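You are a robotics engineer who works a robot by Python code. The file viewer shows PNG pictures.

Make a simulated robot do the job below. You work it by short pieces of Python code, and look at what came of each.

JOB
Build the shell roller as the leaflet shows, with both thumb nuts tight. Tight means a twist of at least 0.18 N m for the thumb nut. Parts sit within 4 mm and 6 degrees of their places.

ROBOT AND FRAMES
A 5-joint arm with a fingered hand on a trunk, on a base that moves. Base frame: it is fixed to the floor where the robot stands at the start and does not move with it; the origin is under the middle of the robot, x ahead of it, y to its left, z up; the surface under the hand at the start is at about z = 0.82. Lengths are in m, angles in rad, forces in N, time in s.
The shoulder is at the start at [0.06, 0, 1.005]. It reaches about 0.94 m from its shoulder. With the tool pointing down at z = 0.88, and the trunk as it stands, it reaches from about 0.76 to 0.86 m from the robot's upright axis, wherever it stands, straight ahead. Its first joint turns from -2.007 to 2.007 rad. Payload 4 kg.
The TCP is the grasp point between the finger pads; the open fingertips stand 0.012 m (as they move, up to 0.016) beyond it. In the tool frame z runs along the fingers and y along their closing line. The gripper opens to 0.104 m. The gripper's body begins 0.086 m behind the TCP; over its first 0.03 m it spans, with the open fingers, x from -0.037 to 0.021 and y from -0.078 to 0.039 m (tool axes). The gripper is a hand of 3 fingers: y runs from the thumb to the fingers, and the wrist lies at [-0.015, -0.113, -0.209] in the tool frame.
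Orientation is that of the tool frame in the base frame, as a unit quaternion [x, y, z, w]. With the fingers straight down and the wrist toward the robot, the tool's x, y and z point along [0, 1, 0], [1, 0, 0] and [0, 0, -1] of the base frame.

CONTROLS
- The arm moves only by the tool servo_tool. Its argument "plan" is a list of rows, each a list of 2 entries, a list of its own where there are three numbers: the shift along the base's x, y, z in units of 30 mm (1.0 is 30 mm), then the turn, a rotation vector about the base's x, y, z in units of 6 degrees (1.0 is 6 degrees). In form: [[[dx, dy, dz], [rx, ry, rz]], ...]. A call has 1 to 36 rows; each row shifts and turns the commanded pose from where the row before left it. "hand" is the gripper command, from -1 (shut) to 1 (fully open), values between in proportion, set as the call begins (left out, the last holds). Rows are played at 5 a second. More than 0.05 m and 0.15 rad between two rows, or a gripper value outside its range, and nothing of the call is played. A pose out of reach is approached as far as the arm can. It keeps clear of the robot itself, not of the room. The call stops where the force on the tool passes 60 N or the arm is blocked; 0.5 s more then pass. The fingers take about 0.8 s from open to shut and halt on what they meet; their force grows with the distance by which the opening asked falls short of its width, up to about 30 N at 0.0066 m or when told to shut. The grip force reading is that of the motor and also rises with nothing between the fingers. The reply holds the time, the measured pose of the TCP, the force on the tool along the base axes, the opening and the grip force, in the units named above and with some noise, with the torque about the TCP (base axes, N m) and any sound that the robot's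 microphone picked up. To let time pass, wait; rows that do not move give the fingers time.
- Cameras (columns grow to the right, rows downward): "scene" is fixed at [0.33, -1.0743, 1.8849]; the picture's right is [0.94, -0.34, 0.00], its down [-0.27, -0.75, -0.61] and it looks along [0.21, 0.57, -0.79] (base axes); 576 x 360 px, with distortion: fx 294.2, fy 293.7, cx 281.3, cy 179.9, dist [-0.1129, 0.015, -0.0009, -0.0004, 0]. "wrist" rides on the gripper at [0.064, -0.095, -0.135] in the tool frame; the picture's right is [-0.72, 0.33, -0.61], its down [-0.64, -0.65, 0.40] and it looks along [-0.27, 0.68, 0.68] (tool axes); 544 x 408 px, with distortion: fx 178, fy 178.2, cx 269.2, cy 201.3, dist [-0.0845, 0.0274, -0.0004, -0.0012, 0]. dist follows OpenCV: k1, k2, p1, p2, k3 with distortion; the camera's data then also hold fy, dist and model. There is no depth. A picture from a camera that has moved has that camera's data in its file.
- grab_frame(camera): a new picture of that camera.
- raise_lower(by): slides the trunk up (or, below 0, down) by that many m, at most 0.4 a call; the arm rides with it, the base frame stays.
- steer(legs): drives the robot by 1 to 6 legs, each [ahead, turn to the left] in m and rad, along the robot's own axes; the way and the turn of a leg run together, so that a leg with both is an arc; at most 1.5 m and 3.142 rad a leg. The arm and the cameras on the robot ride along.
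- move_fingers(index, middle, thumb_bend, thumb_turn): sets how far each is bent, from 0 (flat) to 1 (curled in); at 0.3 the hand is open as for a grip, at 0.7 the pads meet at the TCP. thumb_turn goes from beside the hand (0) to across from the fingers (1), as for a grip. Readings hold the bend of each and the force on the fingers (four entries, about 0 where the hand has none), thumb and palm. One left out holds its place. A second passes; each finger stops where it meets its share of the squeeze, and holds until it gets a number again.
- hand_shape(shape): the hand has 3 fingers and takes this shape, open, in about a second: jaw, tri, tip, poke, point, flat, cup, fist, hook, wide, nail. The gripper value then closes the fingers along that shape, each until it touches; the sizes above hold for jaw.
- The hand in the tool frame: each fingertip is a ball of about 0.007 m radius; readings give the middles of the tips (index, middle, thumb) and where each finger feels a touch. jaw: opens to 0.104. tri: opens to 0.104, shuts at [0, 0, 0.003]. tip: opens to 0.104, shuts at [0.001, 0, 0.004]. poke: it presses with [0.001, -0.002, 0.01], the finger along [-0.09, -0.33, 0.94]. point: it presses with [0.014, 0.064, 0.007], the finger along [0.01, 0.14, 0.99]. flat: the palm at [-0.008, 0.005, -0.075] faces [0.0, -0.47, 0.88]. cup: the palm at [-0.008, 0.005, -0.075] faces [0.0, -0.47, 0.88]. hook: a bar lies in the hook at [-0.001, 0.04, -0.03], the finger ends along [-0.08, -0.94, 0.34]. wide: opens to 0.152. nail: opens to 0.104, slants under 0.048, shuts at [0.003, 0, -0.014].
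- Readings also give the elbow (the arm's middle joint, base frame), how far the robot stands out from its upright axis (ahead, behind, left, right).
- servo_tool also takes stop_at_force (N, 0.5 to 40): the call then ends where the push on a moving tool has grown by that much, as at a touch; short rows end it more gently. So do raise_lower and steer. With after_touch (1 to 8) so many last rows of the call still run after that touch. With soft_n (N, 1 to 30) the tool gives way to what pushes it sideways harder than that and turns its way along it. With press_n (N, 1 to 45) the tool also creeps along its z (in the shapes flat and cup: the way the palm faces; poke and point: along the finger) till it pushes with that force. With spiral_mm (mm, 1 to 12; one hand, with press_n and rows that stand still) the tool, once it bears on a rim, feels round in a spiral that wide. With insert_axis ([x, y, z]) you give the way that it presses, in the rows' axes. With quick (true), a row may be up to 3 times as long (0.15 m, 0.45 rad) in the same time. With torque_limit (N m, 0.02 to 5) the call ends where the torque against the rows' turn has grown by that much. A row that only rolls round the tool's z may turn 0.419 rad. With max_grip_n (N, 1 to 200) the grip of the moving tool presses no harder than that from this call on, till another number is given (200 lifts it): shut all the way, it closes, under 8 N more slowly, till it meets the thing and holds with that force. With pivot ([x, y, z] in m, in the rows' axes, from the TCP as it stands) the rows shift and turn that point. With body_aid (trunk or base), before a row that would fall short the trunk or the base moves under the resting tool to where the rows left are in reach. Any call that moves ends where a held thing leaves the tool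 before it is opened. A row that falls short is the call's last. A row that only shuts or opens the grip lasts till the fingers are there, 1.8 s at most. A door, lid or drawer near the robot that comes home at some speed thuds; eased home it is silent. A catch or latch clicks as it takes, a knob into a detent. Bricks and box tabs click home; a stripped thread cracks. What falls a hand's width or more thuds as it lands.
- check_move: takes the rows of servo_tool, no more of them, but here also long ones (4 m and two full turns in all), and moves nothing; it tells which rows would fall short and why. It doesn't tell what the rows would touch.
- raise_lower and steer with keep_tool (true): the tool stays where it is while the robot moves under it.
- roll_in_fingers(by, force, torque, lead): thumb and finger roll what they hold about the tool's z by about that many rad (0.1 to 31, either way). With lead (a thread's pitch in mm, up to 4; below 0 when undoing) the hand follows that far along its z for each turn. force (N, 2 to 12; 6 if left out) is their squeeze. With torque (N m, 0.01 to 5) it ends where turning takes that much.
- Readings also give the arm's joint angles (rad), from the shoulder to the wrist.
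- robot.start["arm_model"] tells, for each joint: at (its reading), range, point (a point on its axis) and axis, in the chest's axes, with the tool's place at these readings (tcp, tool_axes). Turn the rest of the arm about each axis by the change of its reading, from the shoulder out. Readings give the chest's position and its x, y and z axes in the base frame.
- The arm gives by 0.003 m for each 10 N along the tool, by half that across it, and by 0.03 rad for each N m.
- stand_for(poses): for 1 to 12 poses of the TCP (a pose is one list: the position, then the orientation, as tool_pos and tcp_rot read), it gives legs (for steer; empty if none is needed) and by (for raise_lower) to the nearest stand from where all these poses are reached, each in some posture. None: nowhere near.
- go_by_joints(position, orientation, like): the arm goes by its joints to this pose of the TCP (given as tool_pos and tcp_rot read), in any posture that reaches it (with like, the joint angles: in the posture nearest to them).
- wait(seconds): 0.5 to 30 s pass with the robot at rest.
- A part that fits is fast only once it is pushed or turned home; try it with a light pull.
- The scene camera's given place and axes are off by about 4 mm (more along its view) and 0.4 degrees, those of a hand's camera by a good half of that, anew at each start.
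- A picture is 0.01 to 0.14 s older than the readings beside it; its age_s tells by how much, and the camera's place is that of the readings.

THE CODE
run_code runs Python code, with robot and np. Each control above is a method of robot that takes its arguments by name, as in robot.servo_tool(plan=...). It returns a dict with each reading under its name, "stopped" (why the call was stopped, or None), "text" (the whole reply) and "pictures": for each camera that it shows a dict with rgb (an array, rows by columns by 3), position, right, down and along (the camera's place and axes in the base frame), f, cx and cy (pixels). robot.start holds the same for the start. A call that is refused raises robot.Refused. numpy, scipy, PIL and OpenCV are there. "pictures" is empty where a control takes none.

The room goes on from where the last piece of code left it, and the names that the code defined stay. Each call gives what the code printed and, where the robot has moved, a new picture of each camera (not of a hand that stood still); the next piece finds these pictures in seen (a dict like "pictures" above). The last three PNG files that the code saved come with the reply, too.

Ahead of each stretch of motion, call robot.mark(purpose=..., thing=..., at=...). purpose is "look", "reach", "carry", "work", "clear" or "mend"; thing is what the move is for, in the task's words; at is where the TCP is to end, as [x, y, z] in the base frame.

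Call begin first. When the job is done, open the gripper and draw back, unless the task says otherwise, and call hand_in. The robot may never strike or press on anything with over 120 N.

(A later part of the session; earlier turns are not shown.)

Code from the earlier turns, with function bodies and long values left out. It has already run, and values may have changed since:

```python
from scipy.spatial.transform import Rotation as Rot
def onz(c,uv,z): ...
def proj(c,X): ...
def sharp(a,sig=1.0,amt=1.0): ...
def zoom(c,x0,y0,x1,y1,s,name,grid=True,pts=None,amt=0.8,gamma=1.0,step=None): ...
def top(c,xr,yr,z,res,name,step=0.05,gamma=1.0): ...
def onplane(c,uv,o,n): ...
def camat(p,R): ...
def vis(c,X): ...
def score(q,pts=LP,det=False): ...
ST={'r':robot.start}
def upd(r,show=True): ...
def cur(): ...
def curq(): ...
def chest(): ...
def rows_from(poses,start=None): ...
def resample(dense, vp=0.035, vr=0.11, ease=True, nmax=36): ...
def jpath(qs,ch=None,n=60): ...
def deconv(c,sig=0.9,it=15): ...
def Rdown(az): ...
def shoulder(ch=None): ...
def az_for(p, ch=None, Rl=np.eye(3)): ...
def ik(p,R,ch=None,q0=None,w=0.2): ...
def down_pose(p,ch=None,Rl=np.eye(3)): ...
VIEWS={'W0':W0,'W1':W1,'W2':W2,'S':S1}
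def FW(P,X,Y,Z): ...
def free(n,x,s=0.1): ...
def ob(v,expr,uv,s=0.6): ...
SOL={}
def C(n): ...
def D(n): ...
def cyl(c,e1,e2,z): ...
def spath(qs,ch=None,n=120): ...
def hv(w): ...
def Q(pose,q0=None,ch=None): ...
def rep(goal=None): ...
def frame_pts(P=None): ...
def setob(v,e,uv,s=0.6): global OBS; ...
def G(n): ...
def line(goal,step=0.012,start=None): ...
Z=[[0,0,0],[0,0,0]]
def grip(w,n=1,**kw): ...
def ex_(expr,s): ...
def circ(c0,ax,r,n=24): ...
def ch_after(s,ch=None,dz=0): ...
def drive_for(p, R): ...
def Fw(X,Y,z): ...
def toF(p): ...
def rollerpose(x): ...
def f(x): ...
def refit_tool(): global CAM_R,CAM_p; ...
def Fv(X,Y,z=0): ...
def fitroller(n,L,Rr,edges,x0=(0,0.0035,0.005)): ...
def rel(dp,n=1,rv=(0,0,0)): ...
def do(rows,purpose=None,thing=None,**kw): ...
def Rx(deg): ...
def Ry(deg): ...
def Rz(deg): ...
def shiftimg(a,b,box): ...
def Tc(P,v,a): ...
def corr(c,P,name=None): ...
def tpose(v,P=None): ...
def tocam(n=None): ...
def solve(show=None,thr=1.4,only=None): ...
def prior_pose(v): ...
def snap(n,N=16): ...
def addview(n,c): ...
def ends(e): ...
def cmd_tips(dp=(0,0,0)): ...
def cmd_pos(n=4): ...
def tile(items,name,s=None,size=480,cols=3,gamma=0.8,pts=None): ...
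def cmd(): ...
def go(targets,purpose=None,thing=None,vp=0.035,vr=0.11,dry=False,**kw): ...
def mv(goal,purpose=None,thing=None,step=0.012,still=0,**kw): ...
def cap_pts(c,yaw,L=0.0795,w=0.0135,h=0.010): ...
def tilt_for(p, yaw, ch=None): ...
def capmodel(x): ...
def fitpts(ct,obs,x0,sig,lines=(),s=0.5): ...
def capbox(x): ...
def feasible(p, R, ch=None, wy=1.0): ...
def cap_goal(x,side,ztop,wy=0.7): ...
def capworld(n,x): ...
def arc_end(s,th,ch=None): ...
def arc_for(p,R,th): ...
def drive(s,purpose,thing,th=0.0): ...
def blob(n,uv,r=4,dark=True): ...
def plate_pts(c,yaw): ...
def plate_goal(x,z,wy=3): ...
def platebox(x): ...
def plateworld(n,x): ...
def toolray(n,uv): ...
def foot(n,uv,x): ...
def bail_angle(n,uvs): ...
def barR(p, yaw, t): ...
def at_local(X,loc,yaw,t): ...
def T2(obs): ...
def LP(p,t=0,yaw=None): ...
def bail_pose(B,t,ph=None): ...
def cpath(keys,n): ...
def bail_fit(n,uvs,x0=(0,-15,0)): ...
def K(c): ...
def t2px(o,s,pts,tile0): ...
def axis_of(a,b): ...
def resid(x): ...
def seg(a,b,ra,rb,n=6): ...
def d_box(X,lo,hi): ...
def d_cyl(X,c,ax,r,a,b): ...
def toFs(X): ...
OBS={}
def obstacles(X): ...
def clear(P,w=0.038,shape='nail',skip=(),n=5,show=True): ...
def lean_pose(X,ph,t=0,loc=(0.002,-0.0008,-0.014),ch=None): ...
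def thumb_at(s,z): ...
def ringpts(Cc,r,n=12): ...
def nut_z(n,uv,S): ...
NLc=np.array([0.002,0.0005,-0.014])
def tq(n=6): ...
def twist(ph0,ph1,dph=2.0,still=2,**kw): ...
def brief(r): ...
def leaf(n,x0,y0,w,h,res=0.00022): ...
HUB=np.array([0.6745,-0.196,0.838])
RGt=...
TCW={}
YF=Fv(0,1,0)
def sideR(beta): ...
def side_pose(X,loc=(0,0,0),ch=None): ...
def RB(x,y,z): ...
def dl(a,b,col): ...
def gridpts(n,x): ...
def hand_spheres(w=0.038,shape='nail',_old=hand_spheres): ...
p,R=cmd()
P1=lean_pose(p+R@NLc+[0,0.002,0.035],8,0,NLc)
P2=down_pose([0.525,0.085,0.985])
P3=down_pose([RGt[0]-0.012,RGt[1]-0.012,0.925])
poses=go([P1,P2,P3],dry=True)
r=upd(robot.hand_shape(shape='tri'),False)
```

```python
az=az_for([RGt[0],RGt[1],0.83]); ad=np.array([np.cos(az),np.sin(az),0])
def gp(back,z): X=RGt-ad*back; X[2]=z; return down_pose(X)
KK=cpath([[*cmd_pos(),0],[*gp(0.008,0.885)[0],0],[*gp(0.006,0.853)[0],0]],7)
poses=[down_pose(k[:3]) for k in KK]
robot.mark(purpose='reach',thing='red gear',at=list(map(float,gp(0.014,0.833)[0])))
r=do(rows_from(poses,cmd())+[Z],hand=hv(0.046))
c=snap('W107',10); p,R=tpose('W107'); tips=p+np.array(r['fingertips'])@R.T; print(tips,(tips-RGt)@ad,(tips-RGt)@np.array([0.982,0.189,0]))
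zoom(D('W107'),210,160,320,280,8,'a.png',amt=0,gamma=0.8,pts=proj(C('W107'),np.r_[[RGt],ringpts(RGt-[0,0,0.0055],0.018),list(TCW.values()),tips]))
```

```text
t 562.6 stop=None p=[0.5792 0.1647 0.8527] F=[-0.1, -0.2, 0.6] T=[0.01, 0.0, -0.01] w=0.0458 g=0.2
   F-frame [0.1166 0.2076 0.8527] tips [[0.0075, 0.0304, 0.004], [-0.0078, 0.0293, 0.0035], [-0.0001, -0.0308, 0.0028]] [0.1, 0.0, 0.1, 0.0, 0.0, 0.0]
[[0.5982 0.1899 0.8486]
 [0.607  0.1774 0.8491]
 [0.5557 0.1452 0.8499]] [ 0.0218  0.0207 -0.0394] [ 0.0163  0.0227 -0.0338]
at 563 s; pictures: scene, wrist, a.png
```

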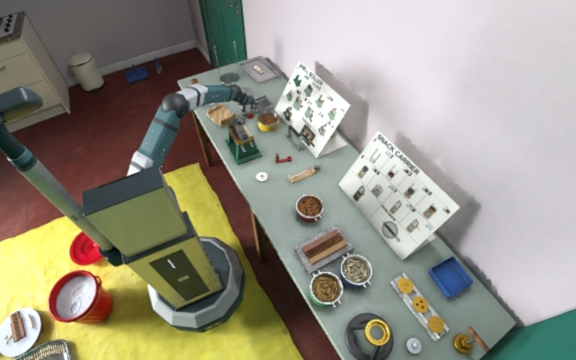

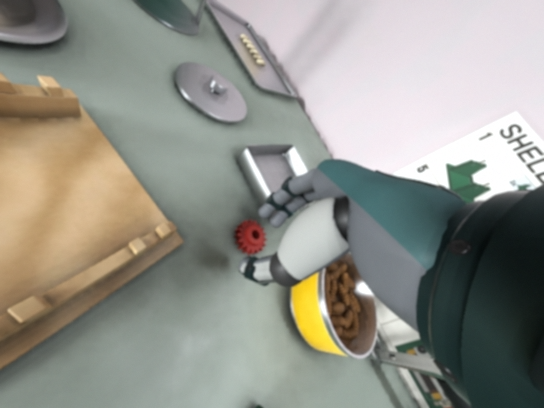

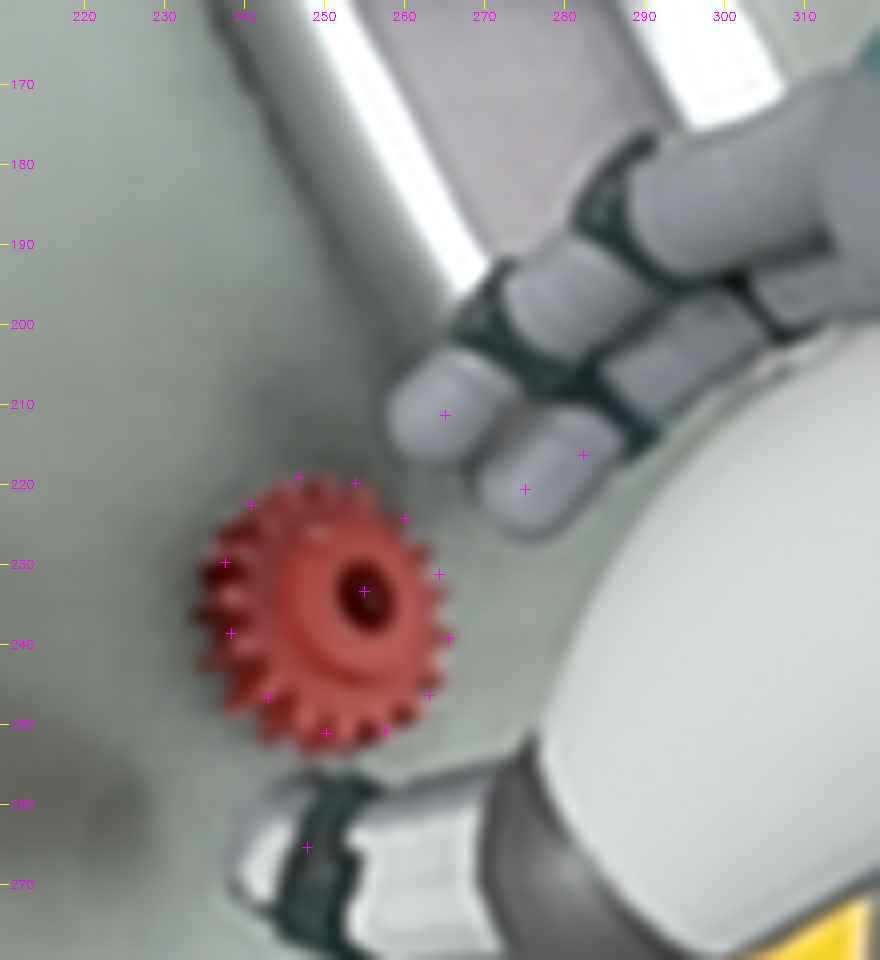

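```python
poses=line(gp(0.0055,0.8400),0.005,cmd()); poses+=line(gp(0.0115,0.8335),0.003,poses[-1]); poses+=line(gp(0.0120,0.8295),0.002,poses[-1])
r=do(rows_from(poses,cmd()),stop_at_force=3)
c=snap('W108',8); p,R=tpose('W108'); tips=p+np.array(r['fingertips'])@R.T; print(tips)
zoom(D('W108'),210,160,320,280,8,'a.png',amt=0,gamma=0.8,pts=proj(C('W108'),np.r_[list(TCW.values()),tips]))
```

```text
t 563.9 stop=stopped in row 4: the force on the tool changed by as much as was asked; the commanded pose now lies on the row's line, as far along as the tool got p=[0.581  0.1675 0.8465] F=[-1.1, -0.1, 0.8] T=[0.01, 0.01, 0.02] w=0.0457 g=0.1
   > touch: [-, [-0.0115, 0.0432, 0.001], -]
   > stopped in row 4: the force on the tool changed by as much as was asked; the commanded pose now lies on the row's line, as far along as the tool got
   F-frame [0.1187 0.2102 0.8465] tips [[0.0075, 0.0304, 0.004], [-0.0081, 0.0301, 0.0042], [-0.0001, -0.0308, 0.0028]] [0.0, 0.6, 0.1, 0.1, 0.1, 0.0]
[[0.6001 0.1921 0.8424]
 [0.6098 0.1798 0.8423]
 [0.5577 0.1473 0.8436]]
at 564 s; pictures: scene, wrist, a.png
```

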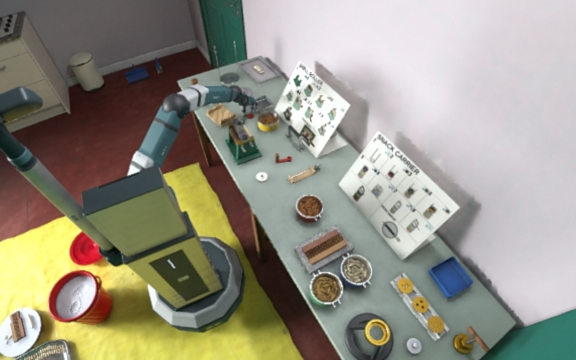

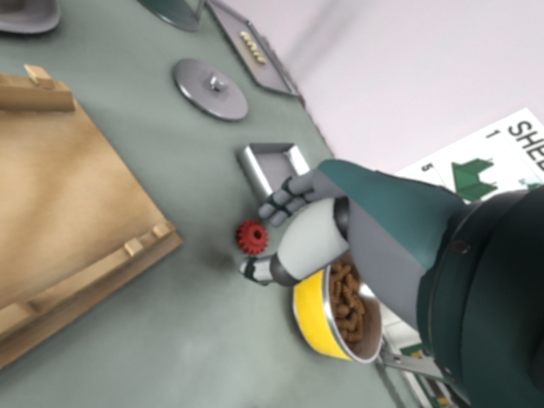

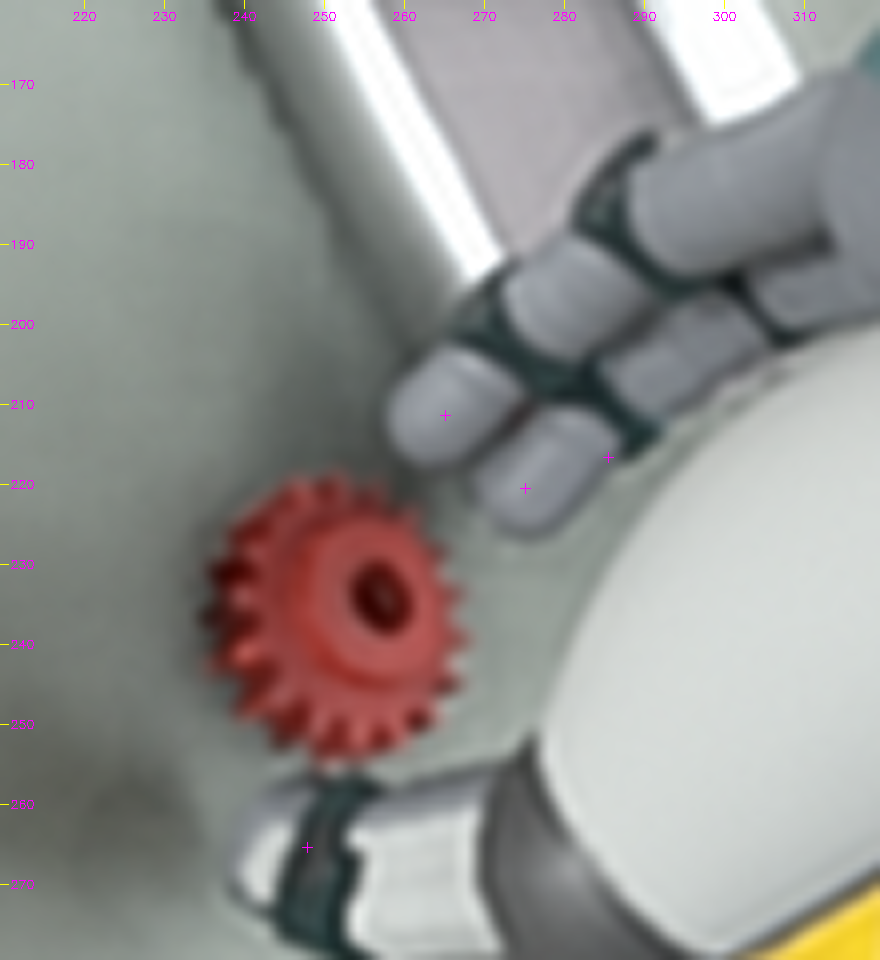

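```python
poses=line(gp(0.012,0.8428),0.0035,cmd()); poses+=line(gp(0.032,0.8428),0.005,poses[-1])
r=do(rows_from(poses,cmd())+[Z],'reach','red gear')
c=snap('W109',8); p,R=tpose('W109'); tips=p+np.array(r['fingertips'])@R.T; print(tips)
zoom(D('W109'),210,160,320,280,8,'a.png',amt=0,gamma=0.8,pts=proj(C('W109'),np.r_[list(TCW.values()),tips]))
```

```text
t 565.9 stop=None p=[0.5589 0.1516 0.842 ] F=[0.5, -0.5, 0.2] T=[0.01, 0.01, 0.01] w=0.0457 g=0.0
   F-frame [0.095  0.1969 0.842 ] tips [[0.0075, 0.0304, 0.004], [-0.0081, 0.0301, 0.0042], [-0.0001, -0.0308, 0.0028]] [0.1, 0.0, 0.1, 0.1, 0.0, 0.1]
[[0.5778 0.1768 0.8382]
 [0.5875 0.1646 0.838 ]
 [0.5355 0.1319 0.8395]]
at 566 s; pictures: scene, wrist, a.png
```

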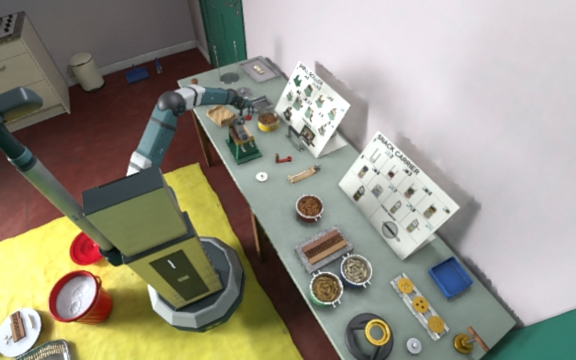

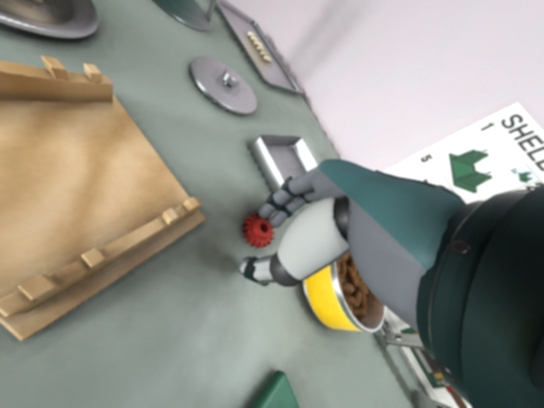

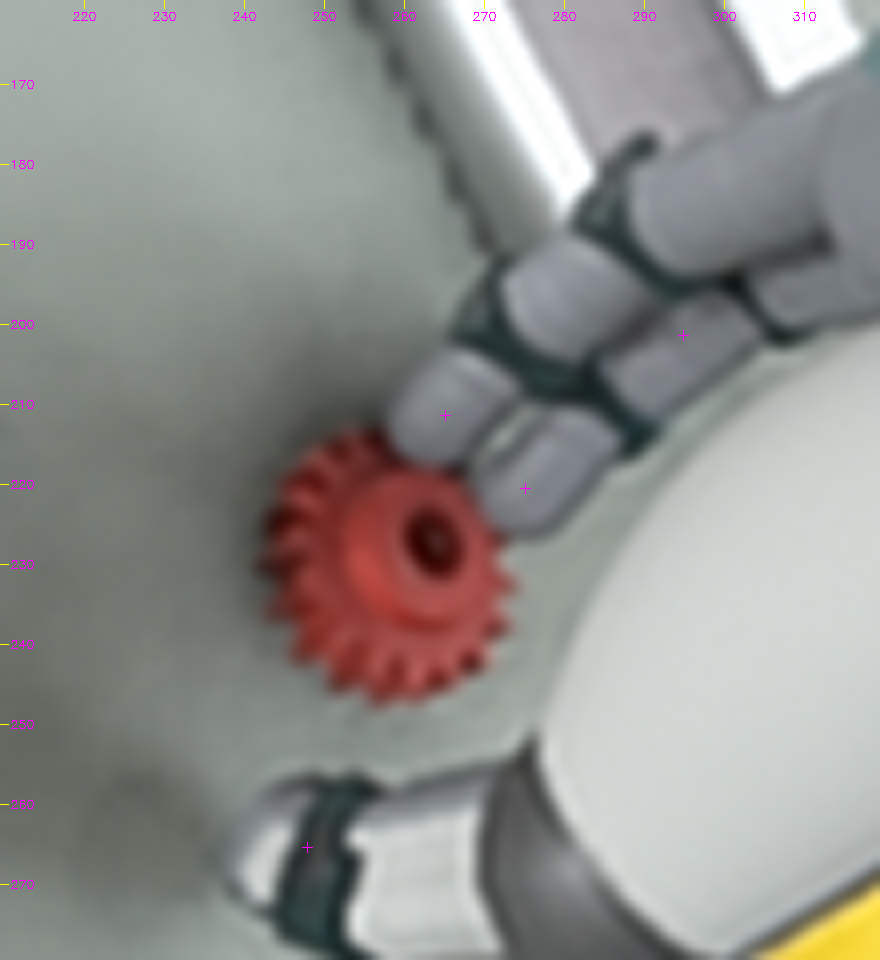

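```python
RG0=RGt.copy(); RGt=onz(C('W109'),(263.6,227.2),0.8364)[0]; print(RGt,(RGt-RG0)@ad)
az=az_for([RGt[0],RGt[1],0.83]); ad=np.array([np.cos(az),np.sin(az),0])
poses=line(gp(0.0035,0.842),0.004,cmd()); poses+=line(gp(0.003,0.829),0.003,poses[-1])
r=do(rows_from(poses,cmd()),stop_at_force=3)
p,R=cur(); print(p+np.array(r['fingertips'])@R.T)
c=snap('W110',6)
zoom(D('W110'),220,180,320,280,8,'a.png',amt=0,gamma=0.8)
```

```text
[0.5698 0.161  0.8364] -0.018530900303221135
t 568.3 stop=stopped in row 8: the force on the tool changed by as much as was asked; the commanded pose now lies on the row's line, as far along as the tool got p=[0.567  0.1597 0.8333] F=[-1.3, 0.6, 0.2] T=[-0.04, 0.0, 0.03] w=0.0458 g=0.0
   > stopped in row 8: the force on the tool changed by as much as was asked; the commanded pose now lies on the row's line, as far along as the tool got
   F-frame [0.1039 0.204  0.8333] tips [[0.0075, 0.0304, 0.004], [-0.0081, 0.0301, 0.0042], [-0.0001, -0.0308, 0.0028]] [0.0, 0.0, 0.0, 0.0, 0.0, 0.0]
[[0.5858 0.1847 0.8294]
 [0.5955 0.1725 0.8292]
 [0.5432 0.1402 0.8304]]
at 568 s; pictures: scene, wrist, a.png
```

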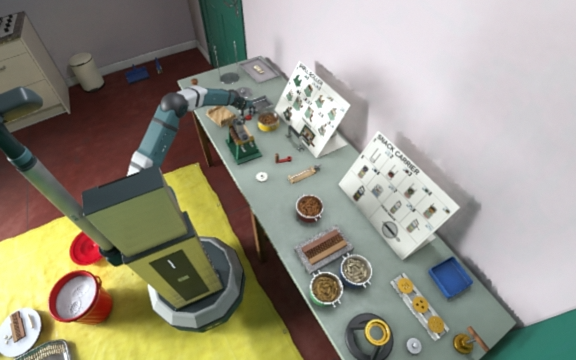

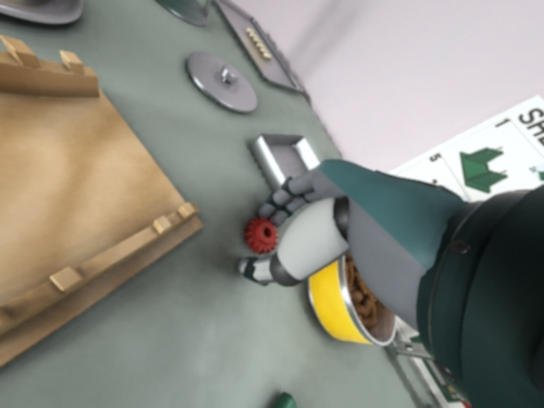

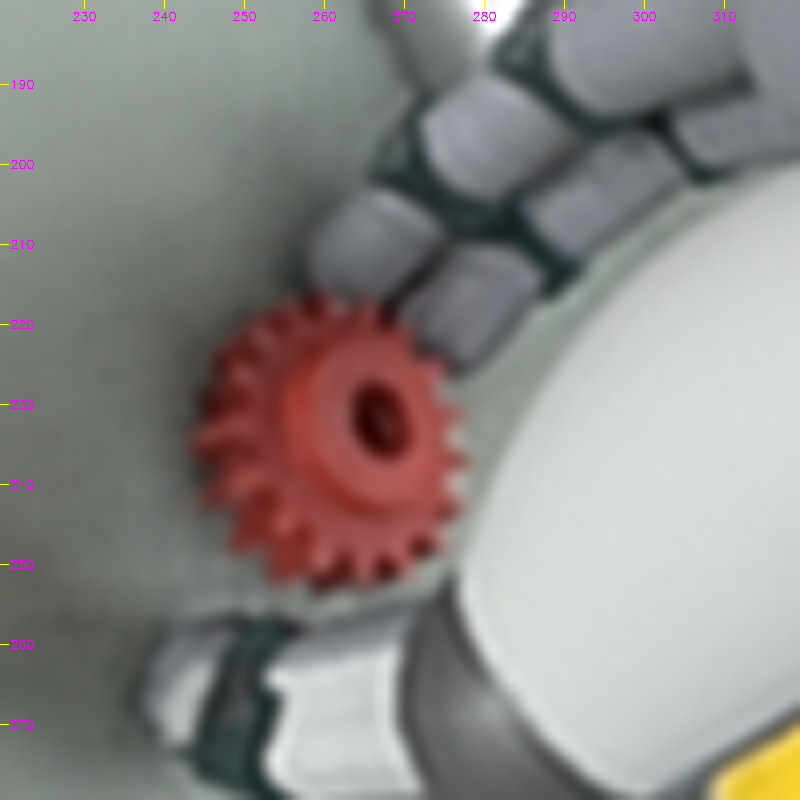

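```python
r=grip(0.024,4,max_grip_n=6,press_n=4)
c=snap('W111',6)
r=do(rel([0,0,0.03],4)+[Z],'carry','red gear')
c=snap('W112',12)
tile([('W111',tpose('W111')[0],36),('W112',tpose('W112')[0],36)],'a.png',size=600,cols=2,gamma=0.7)
```

```text
t 570.7 stop=None p=[0.5684 0.1596 0.8322] F=[-0.6, -0.5, 3.7] T=[-0.07, 0.07, 0.02] w=0.0258 g=5.9
   > mean force: [-0.57, -0.93, 4.46]
   > touch: [[0.0053, 0.0127, 0.0047], [-0.0057, 0.0139, 0.0041], [0.0009, -0.0208, 0.0072]]
[[0.0083, 0.0167, 0.0041], [-0.0087, 0.0182, 0.0044], [0.0004, -0.023, 0.0034]] [2.6, 2.3, 0.0, 0.1, 8.2, 0.0]
t 571.9 stop=None p=[0.5669 0.1591 0.8586] F=[0.4, -0.7, -0.4] T=[-0.03, -0.02, 0.0] w=0.0247 g=5.3
   > touch: [[0.0064, 0.0131, 0.0031], [-0.0063, 0.0136, 0.0043], [0.0001, -0.0174, 0.0033]]
   F-frame [0.1038 0.2035 0.8586] tips [[0.0091, 0.018, 0.005], [-0.0091, 0.0176, 0.0042], [0.0012, -0.0235, 0.0036]] [2.7, 2.1, 0.0, 0.1, 4.8, 0.0]
at 572 s; pictures: scene, wrist, a.png
```

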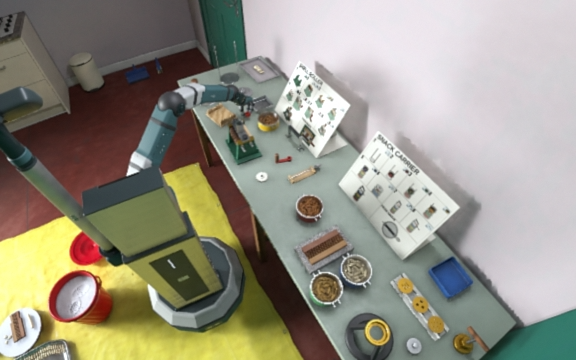

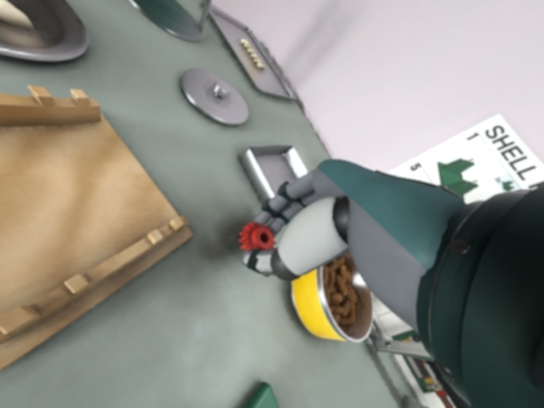

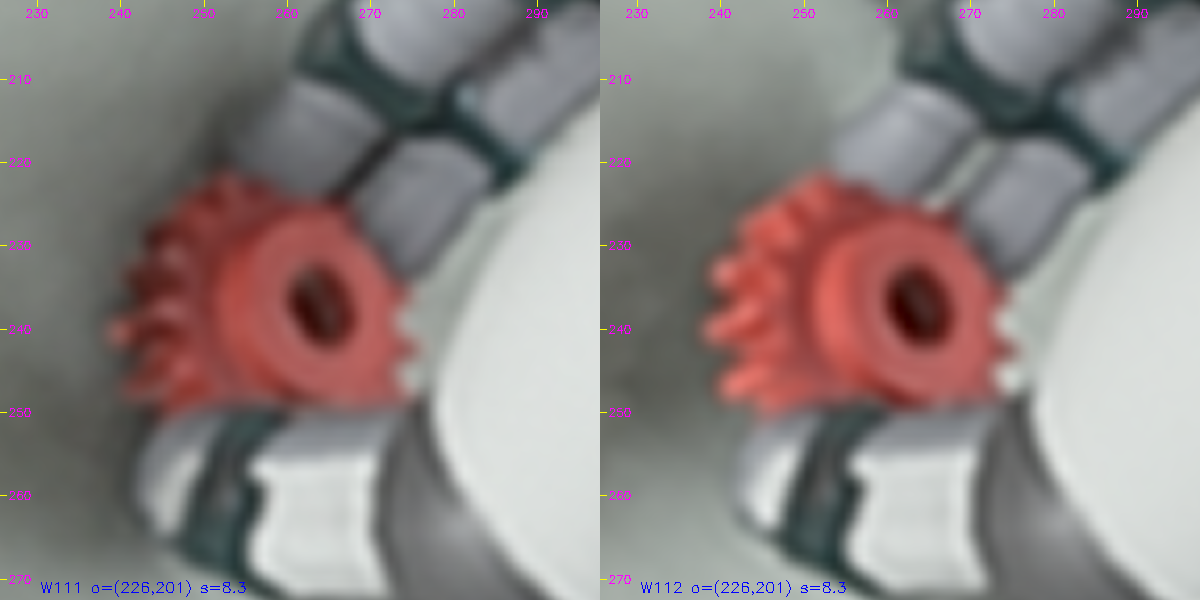

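```python
p,R=tpose('W111'); Gt=R.T@(onz(C('W111'),(264.2,237.2),0.8364)[0]-p); print('hub top in tool',Gt)
GL=np.array([Gt[0],Gt[1],Gt[2]+0.0144])
for s_,th in ((-0.53,0.50),(-0.53,0.55),(-0.54,0.53),(-0.52,0.58)):
    ch1=arc_end(s_,th); sh=shoulder(ch1); out=[]
    for X in (Fw(0.0215,-0.105,0.917),Fw(0.0215,-0.073,0.917),Fw(-0.0215,-0.12,0.917),Fw(-0.0215,-0.085,0.917)):
        try: out.append(round(side_pose(X,GL,ch1)[1],1))
        except Exception as e: out.append(None)
    print(s_,th,'u',(ch1[0]*0.987+ch1[1]*0.162).round(3),'hub',np.linalg.norm(HUB[:2]-sh[:2]).round(3),out)
s_,th=-0.53,0.53; ch1=arc_end(s_,th); ch0=chest()
def rel_to(P,cha,chb):
    Rd=Rz(np.degrees(chb[3]-cha[3])); return np.r_[chb[:2],0]+Rd@(P[0]-np.r_[cha[:2],0]),Rd@P[1]
Pend,b=side_pose(Fw(0.0215,-0.105,0.917),GL,ch1); Pend=(Pend[0]+[0,0,0.16],Pend[1]); Pst=rel_to(Pend,ch1,ch0); print(b,Pst,ik(*Pst))
for k in range(0,11): 
    P=rel_to(Pst,ch0,arc_end(s_*k/10,th*k/10)); print(P[0].round(3),end=' '); clear(P,w=0.03,shape='tri',n=2)
poses=go([down_pose(cur()[0]+[-0.005,-0.005,0.06]),Pst],dry=True)
```

```text
hub top in tool [ 0.0001 -0.0023 -0.0044]
-0.53 0.5 u 0.089 hub 0.771 [79.2, 66.8, 62.8, 56.0]
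-0.53 0.55 u 0.102 hub 0.762 [73.7, 64.1, 60.3, 54.0]
-0.54 0.53 u 0.099 hub 0.771 [70.3, 62.1, 58.5, 52.8]
-0.52 0.58 u 0.107 hub 0.752 [77.5, 65.8, 61.8, 55.1]
75.59041649605791 (array([0.6302, 0.081 , 1.0763]), array([[ 0.2275,  0.8856,  0.4049],
       [-0.1008, -0.3922,  0.9144],
       [ 0.9685, -0.2489,  0.    ]])) (array([ 1.168 ,  0.4454,  1.8403, -0.5646,  1.7731]), np.float64(7.323384639406739e-06), np.float64(0.00013057412213653903))
[0.63  0.081 1.076] [(52.3, 'roll', 'tube'), (78.9, 'palm', 'tube')]
[0.614 0.059 1.076] [(49.6, 'roll', 'tube'), (66.3, 'palm', 'tube')]
[0.599 0.037 1.076] [(48.2, 'roll', 'tube'), (60.7, 'palm', 'tube')]
[0.584 0.013 1.076] [(49.9, 'roll', 'tube'), (60.1, 'palm', 'tube')]
[ 0.572 -0.011  1.076] [(58.2, 'roll', 'tube'), (66.1, 'palm', 'tube')]
[ 0.56  -0.036  1.076] [(73.6, 'roll', 'tube'), (78.3, 'roll', 'nutR')]
[ 0.55  -0.061  1.076] [(84.6, 'thumb', 'tube'), (86.1, 'roll', 'nutR')]
[ 0.541 -0.087  1.076] [(84.2, 'middle', 'tube'), (86.2, 'thumb', 'tube')]
[ 0.534 -0.113  1.076] [(88.3, 'middle', 'tube'), (92.0, 'thumb', 'tube')]
[ 0.528 -0.139  1.076] [(98.6, 'middle', 'tube'), (102.1, 'middle', 'nutR')]
[ 0.523 -0.166  1.076] [(106.2, 'middle', 'nutR'), (111.4, 'middle', 'stud')]
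22 rows; q end [ 1.168   0.4454  1.8403 -0.5646  1.7731]
[0.563 0.156 0.875] low 0.863
[0.561 0.153 0.902] low 0.891
[0.565 0.155 0.935] low 0.923
[0.57  0.156 0.951] low 0.936
[0.575 0.156 0.96 ] low 0.943
[0.58  0.156 0.968] low 0.949
[0.585 0.155 0.974] low 0.954
[0.59  0.154 0.98 ] low 0.96
[0.595 0.152 0.986] low 0.966
[0.6   0.15  0.993] low 0.973
[0.605 0.148 0.999] low 0.98
[0.609 0.144 1.005] low 0.989
[0.613 0.14  1.012] low 0.998
[0.617 0.136 1.019] low 1.007
[0.621 0.131 1.026] low 1.015
[0.624 0.125 1.034] low 1.02
[0.626 0.118 1.042] low 1.026
[0.628 0.11  1.05 ] low 1.031
[0.63  0.102 1.058] low 1.034
[0.63  0.093 1.066] low 1.032
[0.63  0.086 1.073] low 1.031
[0.63  0.081 1.076] low 1.031
every row is in reach
fingertips at the last pose, as now bent (base frame): [[0.65, 0.077, 1.08], [0.646, 0.078, 1.062], [0.611, 0.093, 1.082]]
at 572 s; pictures: scene, wrist
```

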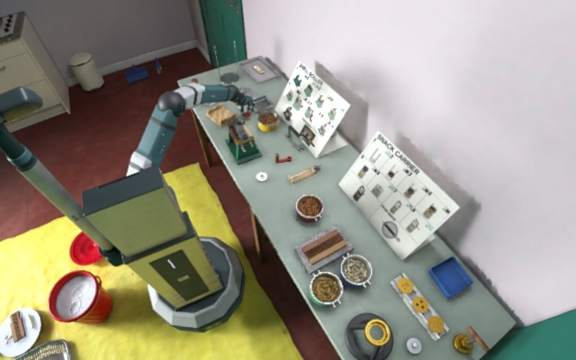

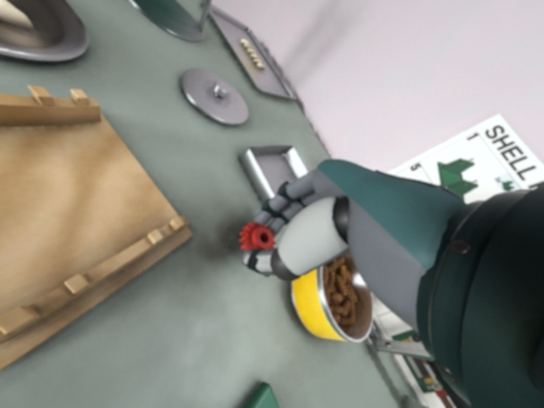

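```python
Pst=(Pst[0]-[0,0,0.015],Pst[1])
go([down_pose(cur()[0]+[-0.003,-0.003,0.06]),Pst],'carry','red gear',hand=hv(0.020),max_grip_n=6)
robot.mark(purpose='carry',thing='red gear',at=list(map(float,side_pose(Fw(0.0215,-0.073,0.917),GL,ch1)[0][0])))
r=upd(robot.steer(legs=[[-0.55,0.55]]),False); rep(); print(chest(),shoulder(),np.linalg.norm(HUB[:2]-shoulder()[:2]))
out=[]
for X in (Fw(0.0215,-0.105,0.917),Fw(0.0215,-0.073,0.917),Fw(-0.0215,-0.12,0.917),Fw(-0.0215,-0.085,0.917)):
    try: out.append(round(side_pose(X,GL)[1],1))
    except Exception as e: out.append(None)
print(out)
c=snap('W113',12)
```

```text
t 576.7 stop=None p=[0.6292 0.0807 1.0613] F=[-0.4, 0.0, 0.7] T=[-0.02, 0.01, 0.0] w=0.0265 g=6.1 err mm [-1.  -0.3 -0. ] deg [-0.  -0.   0.1]
   > touch: [[0.0053, 0.0132, 0.0046], [-0.0059, 0.0136, 0.0037], [-0.0004, -0.0169, 0.0021]]
t 579.9 stop=None p=[ 0.5181 -0.1764  1.06  ] F=[0.9, 0.1, -0.5] T=[-0.02, -0.01, 0.01] w=0.0265 g=6.3
   > touch: [[0.0063, 0.0132, 0.0047], [-0.0057, 0.014, 0.003], [0.0002, -0.0168, 0.0023]]
[ 0.2533 -0.8629  1.0068  2.2507] [ 0.2156 -0.8162  1.0048] 0.7715640963717139
[63.4, 57.3, 53.8, 49.1]
at 580 s; pictures: scene, wrist
```

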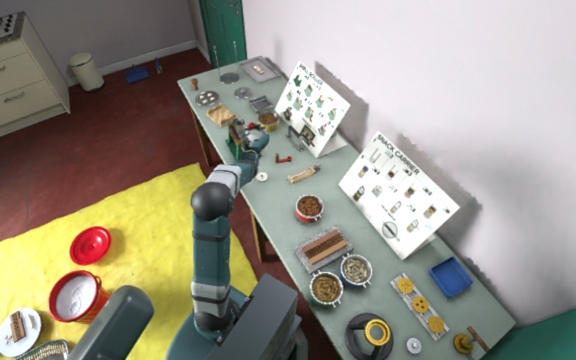

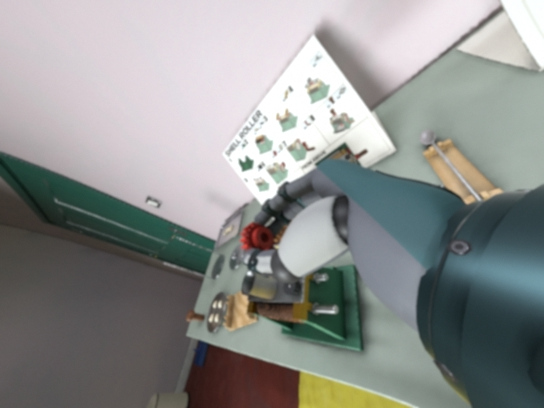

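```python
SZ=0.917
def sp(X,Y,z,loc): return side_pose(Fw(X,Y,z),loc)[0]
p,R=cmd(); F0=toF(p+R@GL); print(F0)
KK=cpath([[*F0,0],[0.021,-0.110,0.98,0],[0.0215,-0.103,SZ,0]],10)
poses=[sp(*k[:3],GL) for k in KK]
print(np.degrees(Rot.from_matrix(poses[0][1]@R.T).as_rotvec()))
# blend the orientation in over the first rows
d0=Rot.from_matrix(R@side_pose(Fw(*F0),GL)[0][1].T).as_rotvec()
poses=[(P[0],feasible(P[0],Rot.from_rotvec(d0*max(0,1-(i+1)/5)).as_matrix()@P[1])[0]) for i,P in enumerate(poses)]
print(sorted(clear(P,w=0.026,shape='tri',show=False)[0] for P in poses)[:3]); clear(sp(0.0215,-0.073,SZ,GL),w=0.026,shape='tri',n=8)
r=do(rows_from(poses,cmd())+[Z]*2,'carry','red gear')
c=snap('W114',16); p,R=tpose('W114'); print(toF(p+R@GL),np.degrees(np.arccos(R[:,2]@YF)))
SH=np.array([Fw(0.0215,y,SZ) for y in (-0.087,-0.073)]+[Fw(-0.0215,y,SZ) for y in (-0.103,-0.073)])
zoom(D('W114'),190,180,310,300,8,'a.png',amt=0,gamma=0.8,pts=proj(C('W114'),np.r_[SH,[p+R@Gt]]))
```

```text
[ 0.0154 -0.1164  1.0622]
[-1.4169 11.6506 -1.6819]
[(18.3, 'thumb', 'shaft'), (19.5, 'middle', 'shaft'), (20.2, 'thumb', 'shaft')]
[(3.5, 'middle', 'wall'), (3.8, 'index', 'wall'), (4.5, 'thumb', 'wall'), (6.7, 'thumb', 'shaft'), (8.2, 'thumb', 'plate'), (10.6, 'thumb', 'stud'), (12.5, 'index', 'shaft'), (12.8, 'middle', 'shaft')]
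t 582.3 stop=None p=[ 0.5222 -0.1623  0.9147] F=[-0.3, 0.4, 0.0] T=[0.03, 0.03, -0.01] w=0.0265 g=5.5
   > mean force: [-0.05, 0.27, 0.1]
   > touch: [[0.0073, 0.0131, 0.0047], [-0.0058, 0.0138, 0.0041], [0.0008, -0.017, 0.0021]]
   F-frame [ 0.0231 -0.1108  0.9147] tips [[0.0091, 0.018, 0.005], [-0.0091, 0.0176, 0.0042], [0.0006, -0.0233, 0.0029]] [2.6, 2.9, 0.0, 0.0, 5.3, 0.0]
[ 0.0213 -0.101   0.916 ] 0.10198926272101726
at 582 s; pictures: scene, wrist, a.png
```

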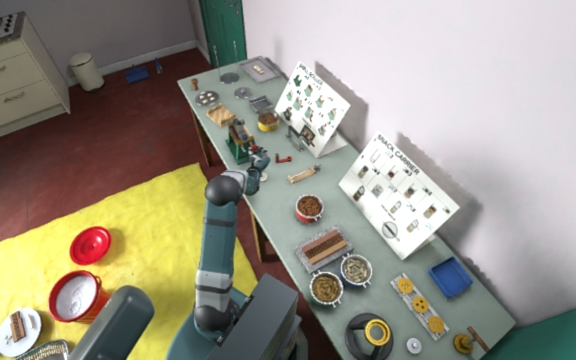

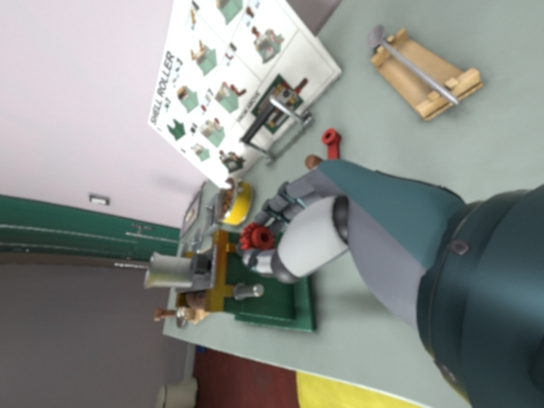

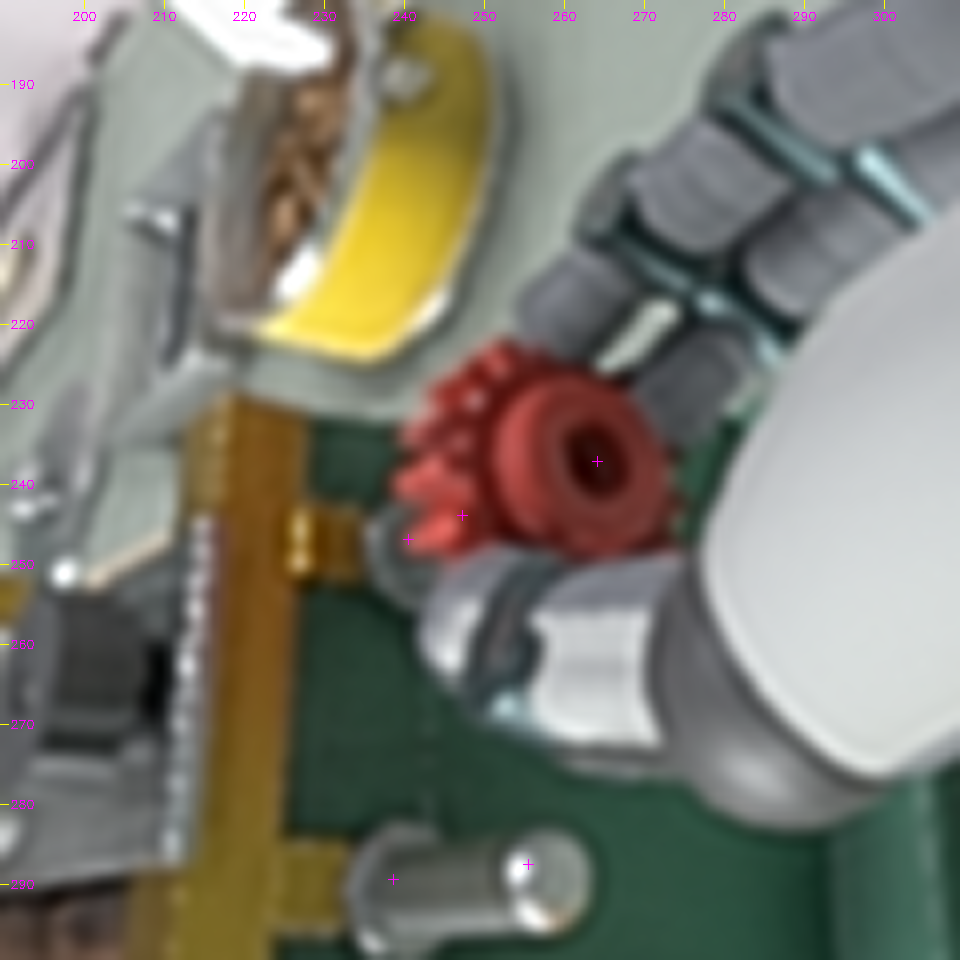

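```python
import inspect
print(cur())
print(ST['r']['text'])
print(list(VIEWS.keys())[-10:])
```

```text
(array([ 0.5222, -0.1623,  0.9147]), array([[ 0.4451,  0.888 , -0.1152],
       [ 0.0529,  0.1023,  0.9933],
       [ 0.8939, -0.4482, -0.0015]]))
t: 582.3
tool_pos: [0.5222, -0.1623, 0.9147]
tcp_rot: [-0.58, -0.406, -0.336, 0.622]
wrist_force: [-0.3, 0.4, 0.0]
mean force: [-0.05, 0.27, 0.1]
torque: [0.03, 0.03, -0.01]
gripper_width: 0.0265
gripper_force: 5.5
shape: tri
bend: [0.62, 0.62, 0.57, 1.0]
finger forces: [2.6, 2.9, 0.0, 0.0, 5.3, 0.0]
fingertips: [[0.0091, 0.018, 0.005], [-0.0091, 0.0176, 0.0042], [0.0006, -0.0233, 0.0029]]
touch: [[0.0073, 0.0131, 0.0047], [-0.0058, 0.0138, 0.0041], [0.0008, -0.017, 0.0021]]
joint angles: [1.157, 0.759, 0.0, 1.796, 0.0, -0.71, 1.953]
elbow: [0.337, -0.5857, 1.2254]
joints allow a turn about the tool's z of: [0.0, 0.0]
trunk travel left (down, up): [-0.518, 0.472]
robot x, y, heading: [0.2521, -0.8615, 2.25]
stands out: [0.4, 0.286, 0.326, 0.68]
chest position: [0.2535, -0.8631, 1.0068]
chest axes: [[-0.6287, 0.7776, 0.0], [-0.7776, -0.6287, 0.0], [0.0, 0.0, 1.0]]
['S10', 'W106', 'W107', 'W108', 'W109', 'W110', 'W111', 'W112', 'W113', 'W114']
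at 582 s; pictures: none, as the robot has not moved
```

```python
print(SZ, GL, Gt)
def circ(X,Y,z,r,n=16):
    return np.array([Fw(X+r*np.cos(a),Y,z+r*np.sin(a)) for a in np.linspace(0,2*np.pi,n,endpoint=False)])
for n in ['W113','W114']:
    c=C(n); c2=dict(c); c2['rgbf']=D(n)['rgbf'] if isinstance(D(n),dict) else D(n)
    P=np.r_[circ(-0.0215,-0.103,SZ,0.004,8),circ(0.0215,-0.087,SZ,0.004,8)]
    uv=proj(c,P); print(n,uv.mean(0), toF(c['position']))
    u,v=uv.mean(0).astype(int)
    zoom(c2,u-60,v-60,u+60,v+60,8,n+'z.png',pts=uv,amt=0.3,gamma=0.7)
```

```text
0.917 [ 0.0001 -0.0023  0.01  ] [ 0.0001 -0.0023 -0.0044]
W113 [328.966  291.9861] [-0.0531 -0.2605  1.1441]
W114 [251.4359 265.7861] [-0.0312 -0.2445  1.0126]
at 582 s; pictures: W113z.png, W114z.png
```

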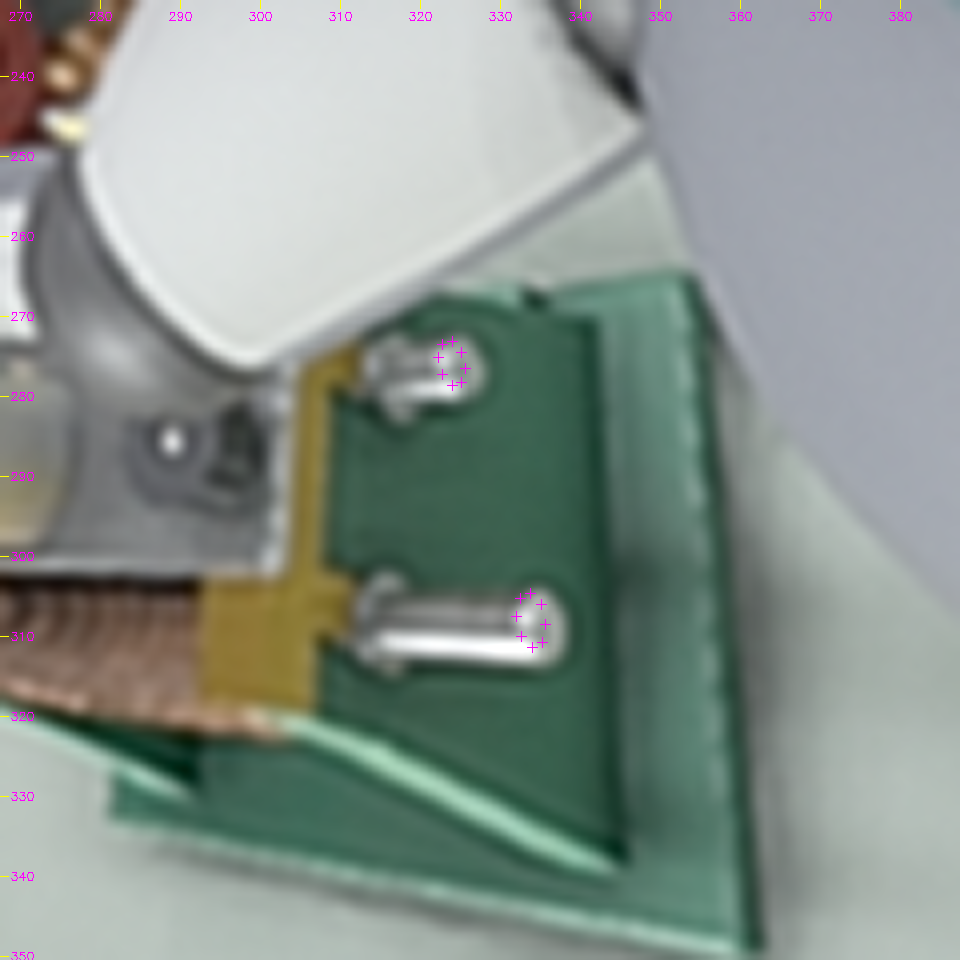

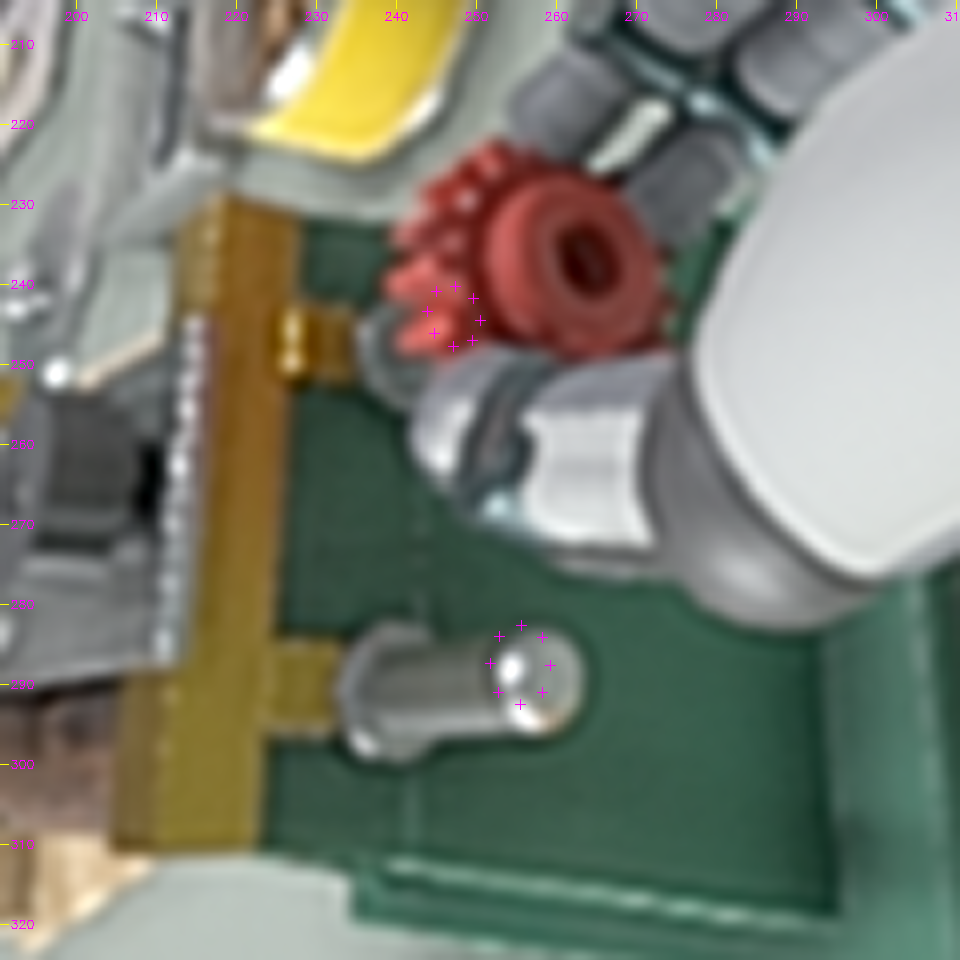

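```python
for nm,obs in [('front tip',[('W113',(334.2,309.3)),('W114',(257.4,289.3))]),('front collar',[('W113',(316,308.4)),('W114',(239.5,290.8))]),('rear collar',[('W113',(317.2,277.6)),('W114',(241,249))])]:
    X,res=T2(obs); print(nm,toF(X).round(4),res)
for n,uv in [('W113',(324.2,276.8)),('W113',(334.2,309.3)),('W114',(257.4,289.3)),('W113',(317.2,277.6)),('W113',(316,308.4)),('W114',(239.5,290.8))]:
    print(n,uv,toF(np.array(onz(C(n),uv,0.917)).reshape(-1)[:3]).round(4))
p,R=tpose('W114') if False else cur()
print('gear top F',toF(p+R@Gt),'inner',toF(p+R@GL), proj(C('W114'),p+R@Gt))
print(SOL.get('W113x'),SOL.get('W114x'))
```

```text
front tip [-0.0227 -0.1013  0.9139] [[0.0, 0.1], [-0.0, -0.1]]
front collar [-0.0226 -0.072   0.9155] [[0.0, 0.1], [-0.0, -0.1]]
rear collar [ 0.0196 -0.0741  0.917 ] [[-0.0, 0.4], [0.0, -0.5]]
W113 (324.2, 276.8) [ 0.0202 -0.0873  0.917 ]
W113 (334.2, 309.3) [-0.023  -0.1034  0.917 ]
W114 (257.4, 289.3) [-0.0231 -0.1058  0.917 ]
W113 (317.2, 277.6) [ 0.0202 -0.0741  0.917 ]
W113 (316, 308.4) [-0.0227 -0.0732  0.917 ]
W114 (239.5, 290.8) [-0.0229 -0.0747  0.917 ]
gear top F [ 0.0211 -0.1152  0.9158] inner [ 0.021  -0.1008  0.9158] [[264.2945 237.5073]]
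0 0
at 582 s; pictures: none, as the robot has not moved
```

```python
print(OBS.keys())
P=sp(0.0201,-0.073,0.9158,GL); clear(P,0.0265,'tri',n=8)
p,R=P
for t in ST['r']['fingertips']: print(toF(p+R@np.array(t)).round(4))
print(cmd()[0], cur()[0])
```

```text
dict_keys(['ybowl', 'rbowl', 'crankh', 'crankhub', 'wgear', 'bailbar', 'bailL', 'bailR', 'spoon', 'nutR', 'bbowl', 'gbowl', 'press', 'pressb', 'nutL'])
[(3.5, 'middle', 'wall'), (3.6, 'index', 'wall'), (4.5, 'thumb', 'wall'), (7.6, 'thumb', 'shaft'), (9.1, 'thumb', 'plate'), (10.4, 'thumb', 'stud'), (11.7, 'index', 'shaft'), (13.3, 'middle', 'shaft')]
[ 0.042  -0.078   0.9123]
[ 0.0317 -0.0788  0.8972]
[ 0.0028 -0.0801  0.9277]
[ 0.5227 -0.1641  0.916 ] [ 0.5222 -0.1623  0.9147]
at 582 s; pictures: scene, wrist
```

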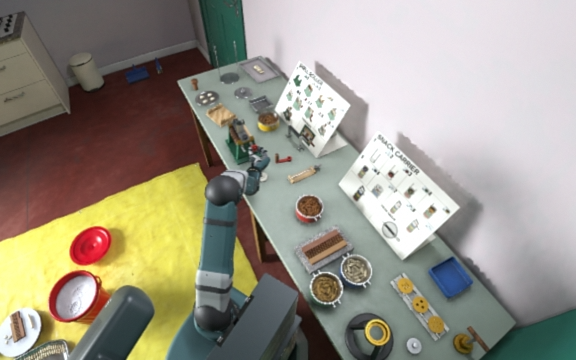

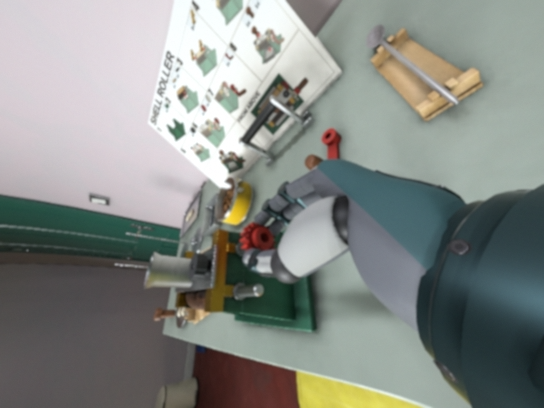

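```python
print(cmd(), cur(), prior_pose(C('W114')) if 'st' in C('W114') else None)
```

```text
(array([ 0.5227, -0.1641,  0.916 ]), array([[ 0.4451,  0.888 , -0.1152],
       [ 0.0529,  0.1023,  0.9933],
       [ 0.8939, -0.4482, -0.0015]])) (array([ 0.5222, -0.1623,  0.9147]), array([[ 0.4451,  0.888 , -0.1152],
       [ 0.0529,  0.1023,  0.9933],
       [ 0.8939, -0.4482, -0.0015]])) (array([ 0.5228, -0.1617,  0.9142]), array([[ 0.444 ,  0.8887, -0.1145],
       [ 0.0522,  0.1019,  0.9934],
       [ 0.8945, -0.4471, -0.0012]]))
at 582 s; pictures: scene, wrist
```

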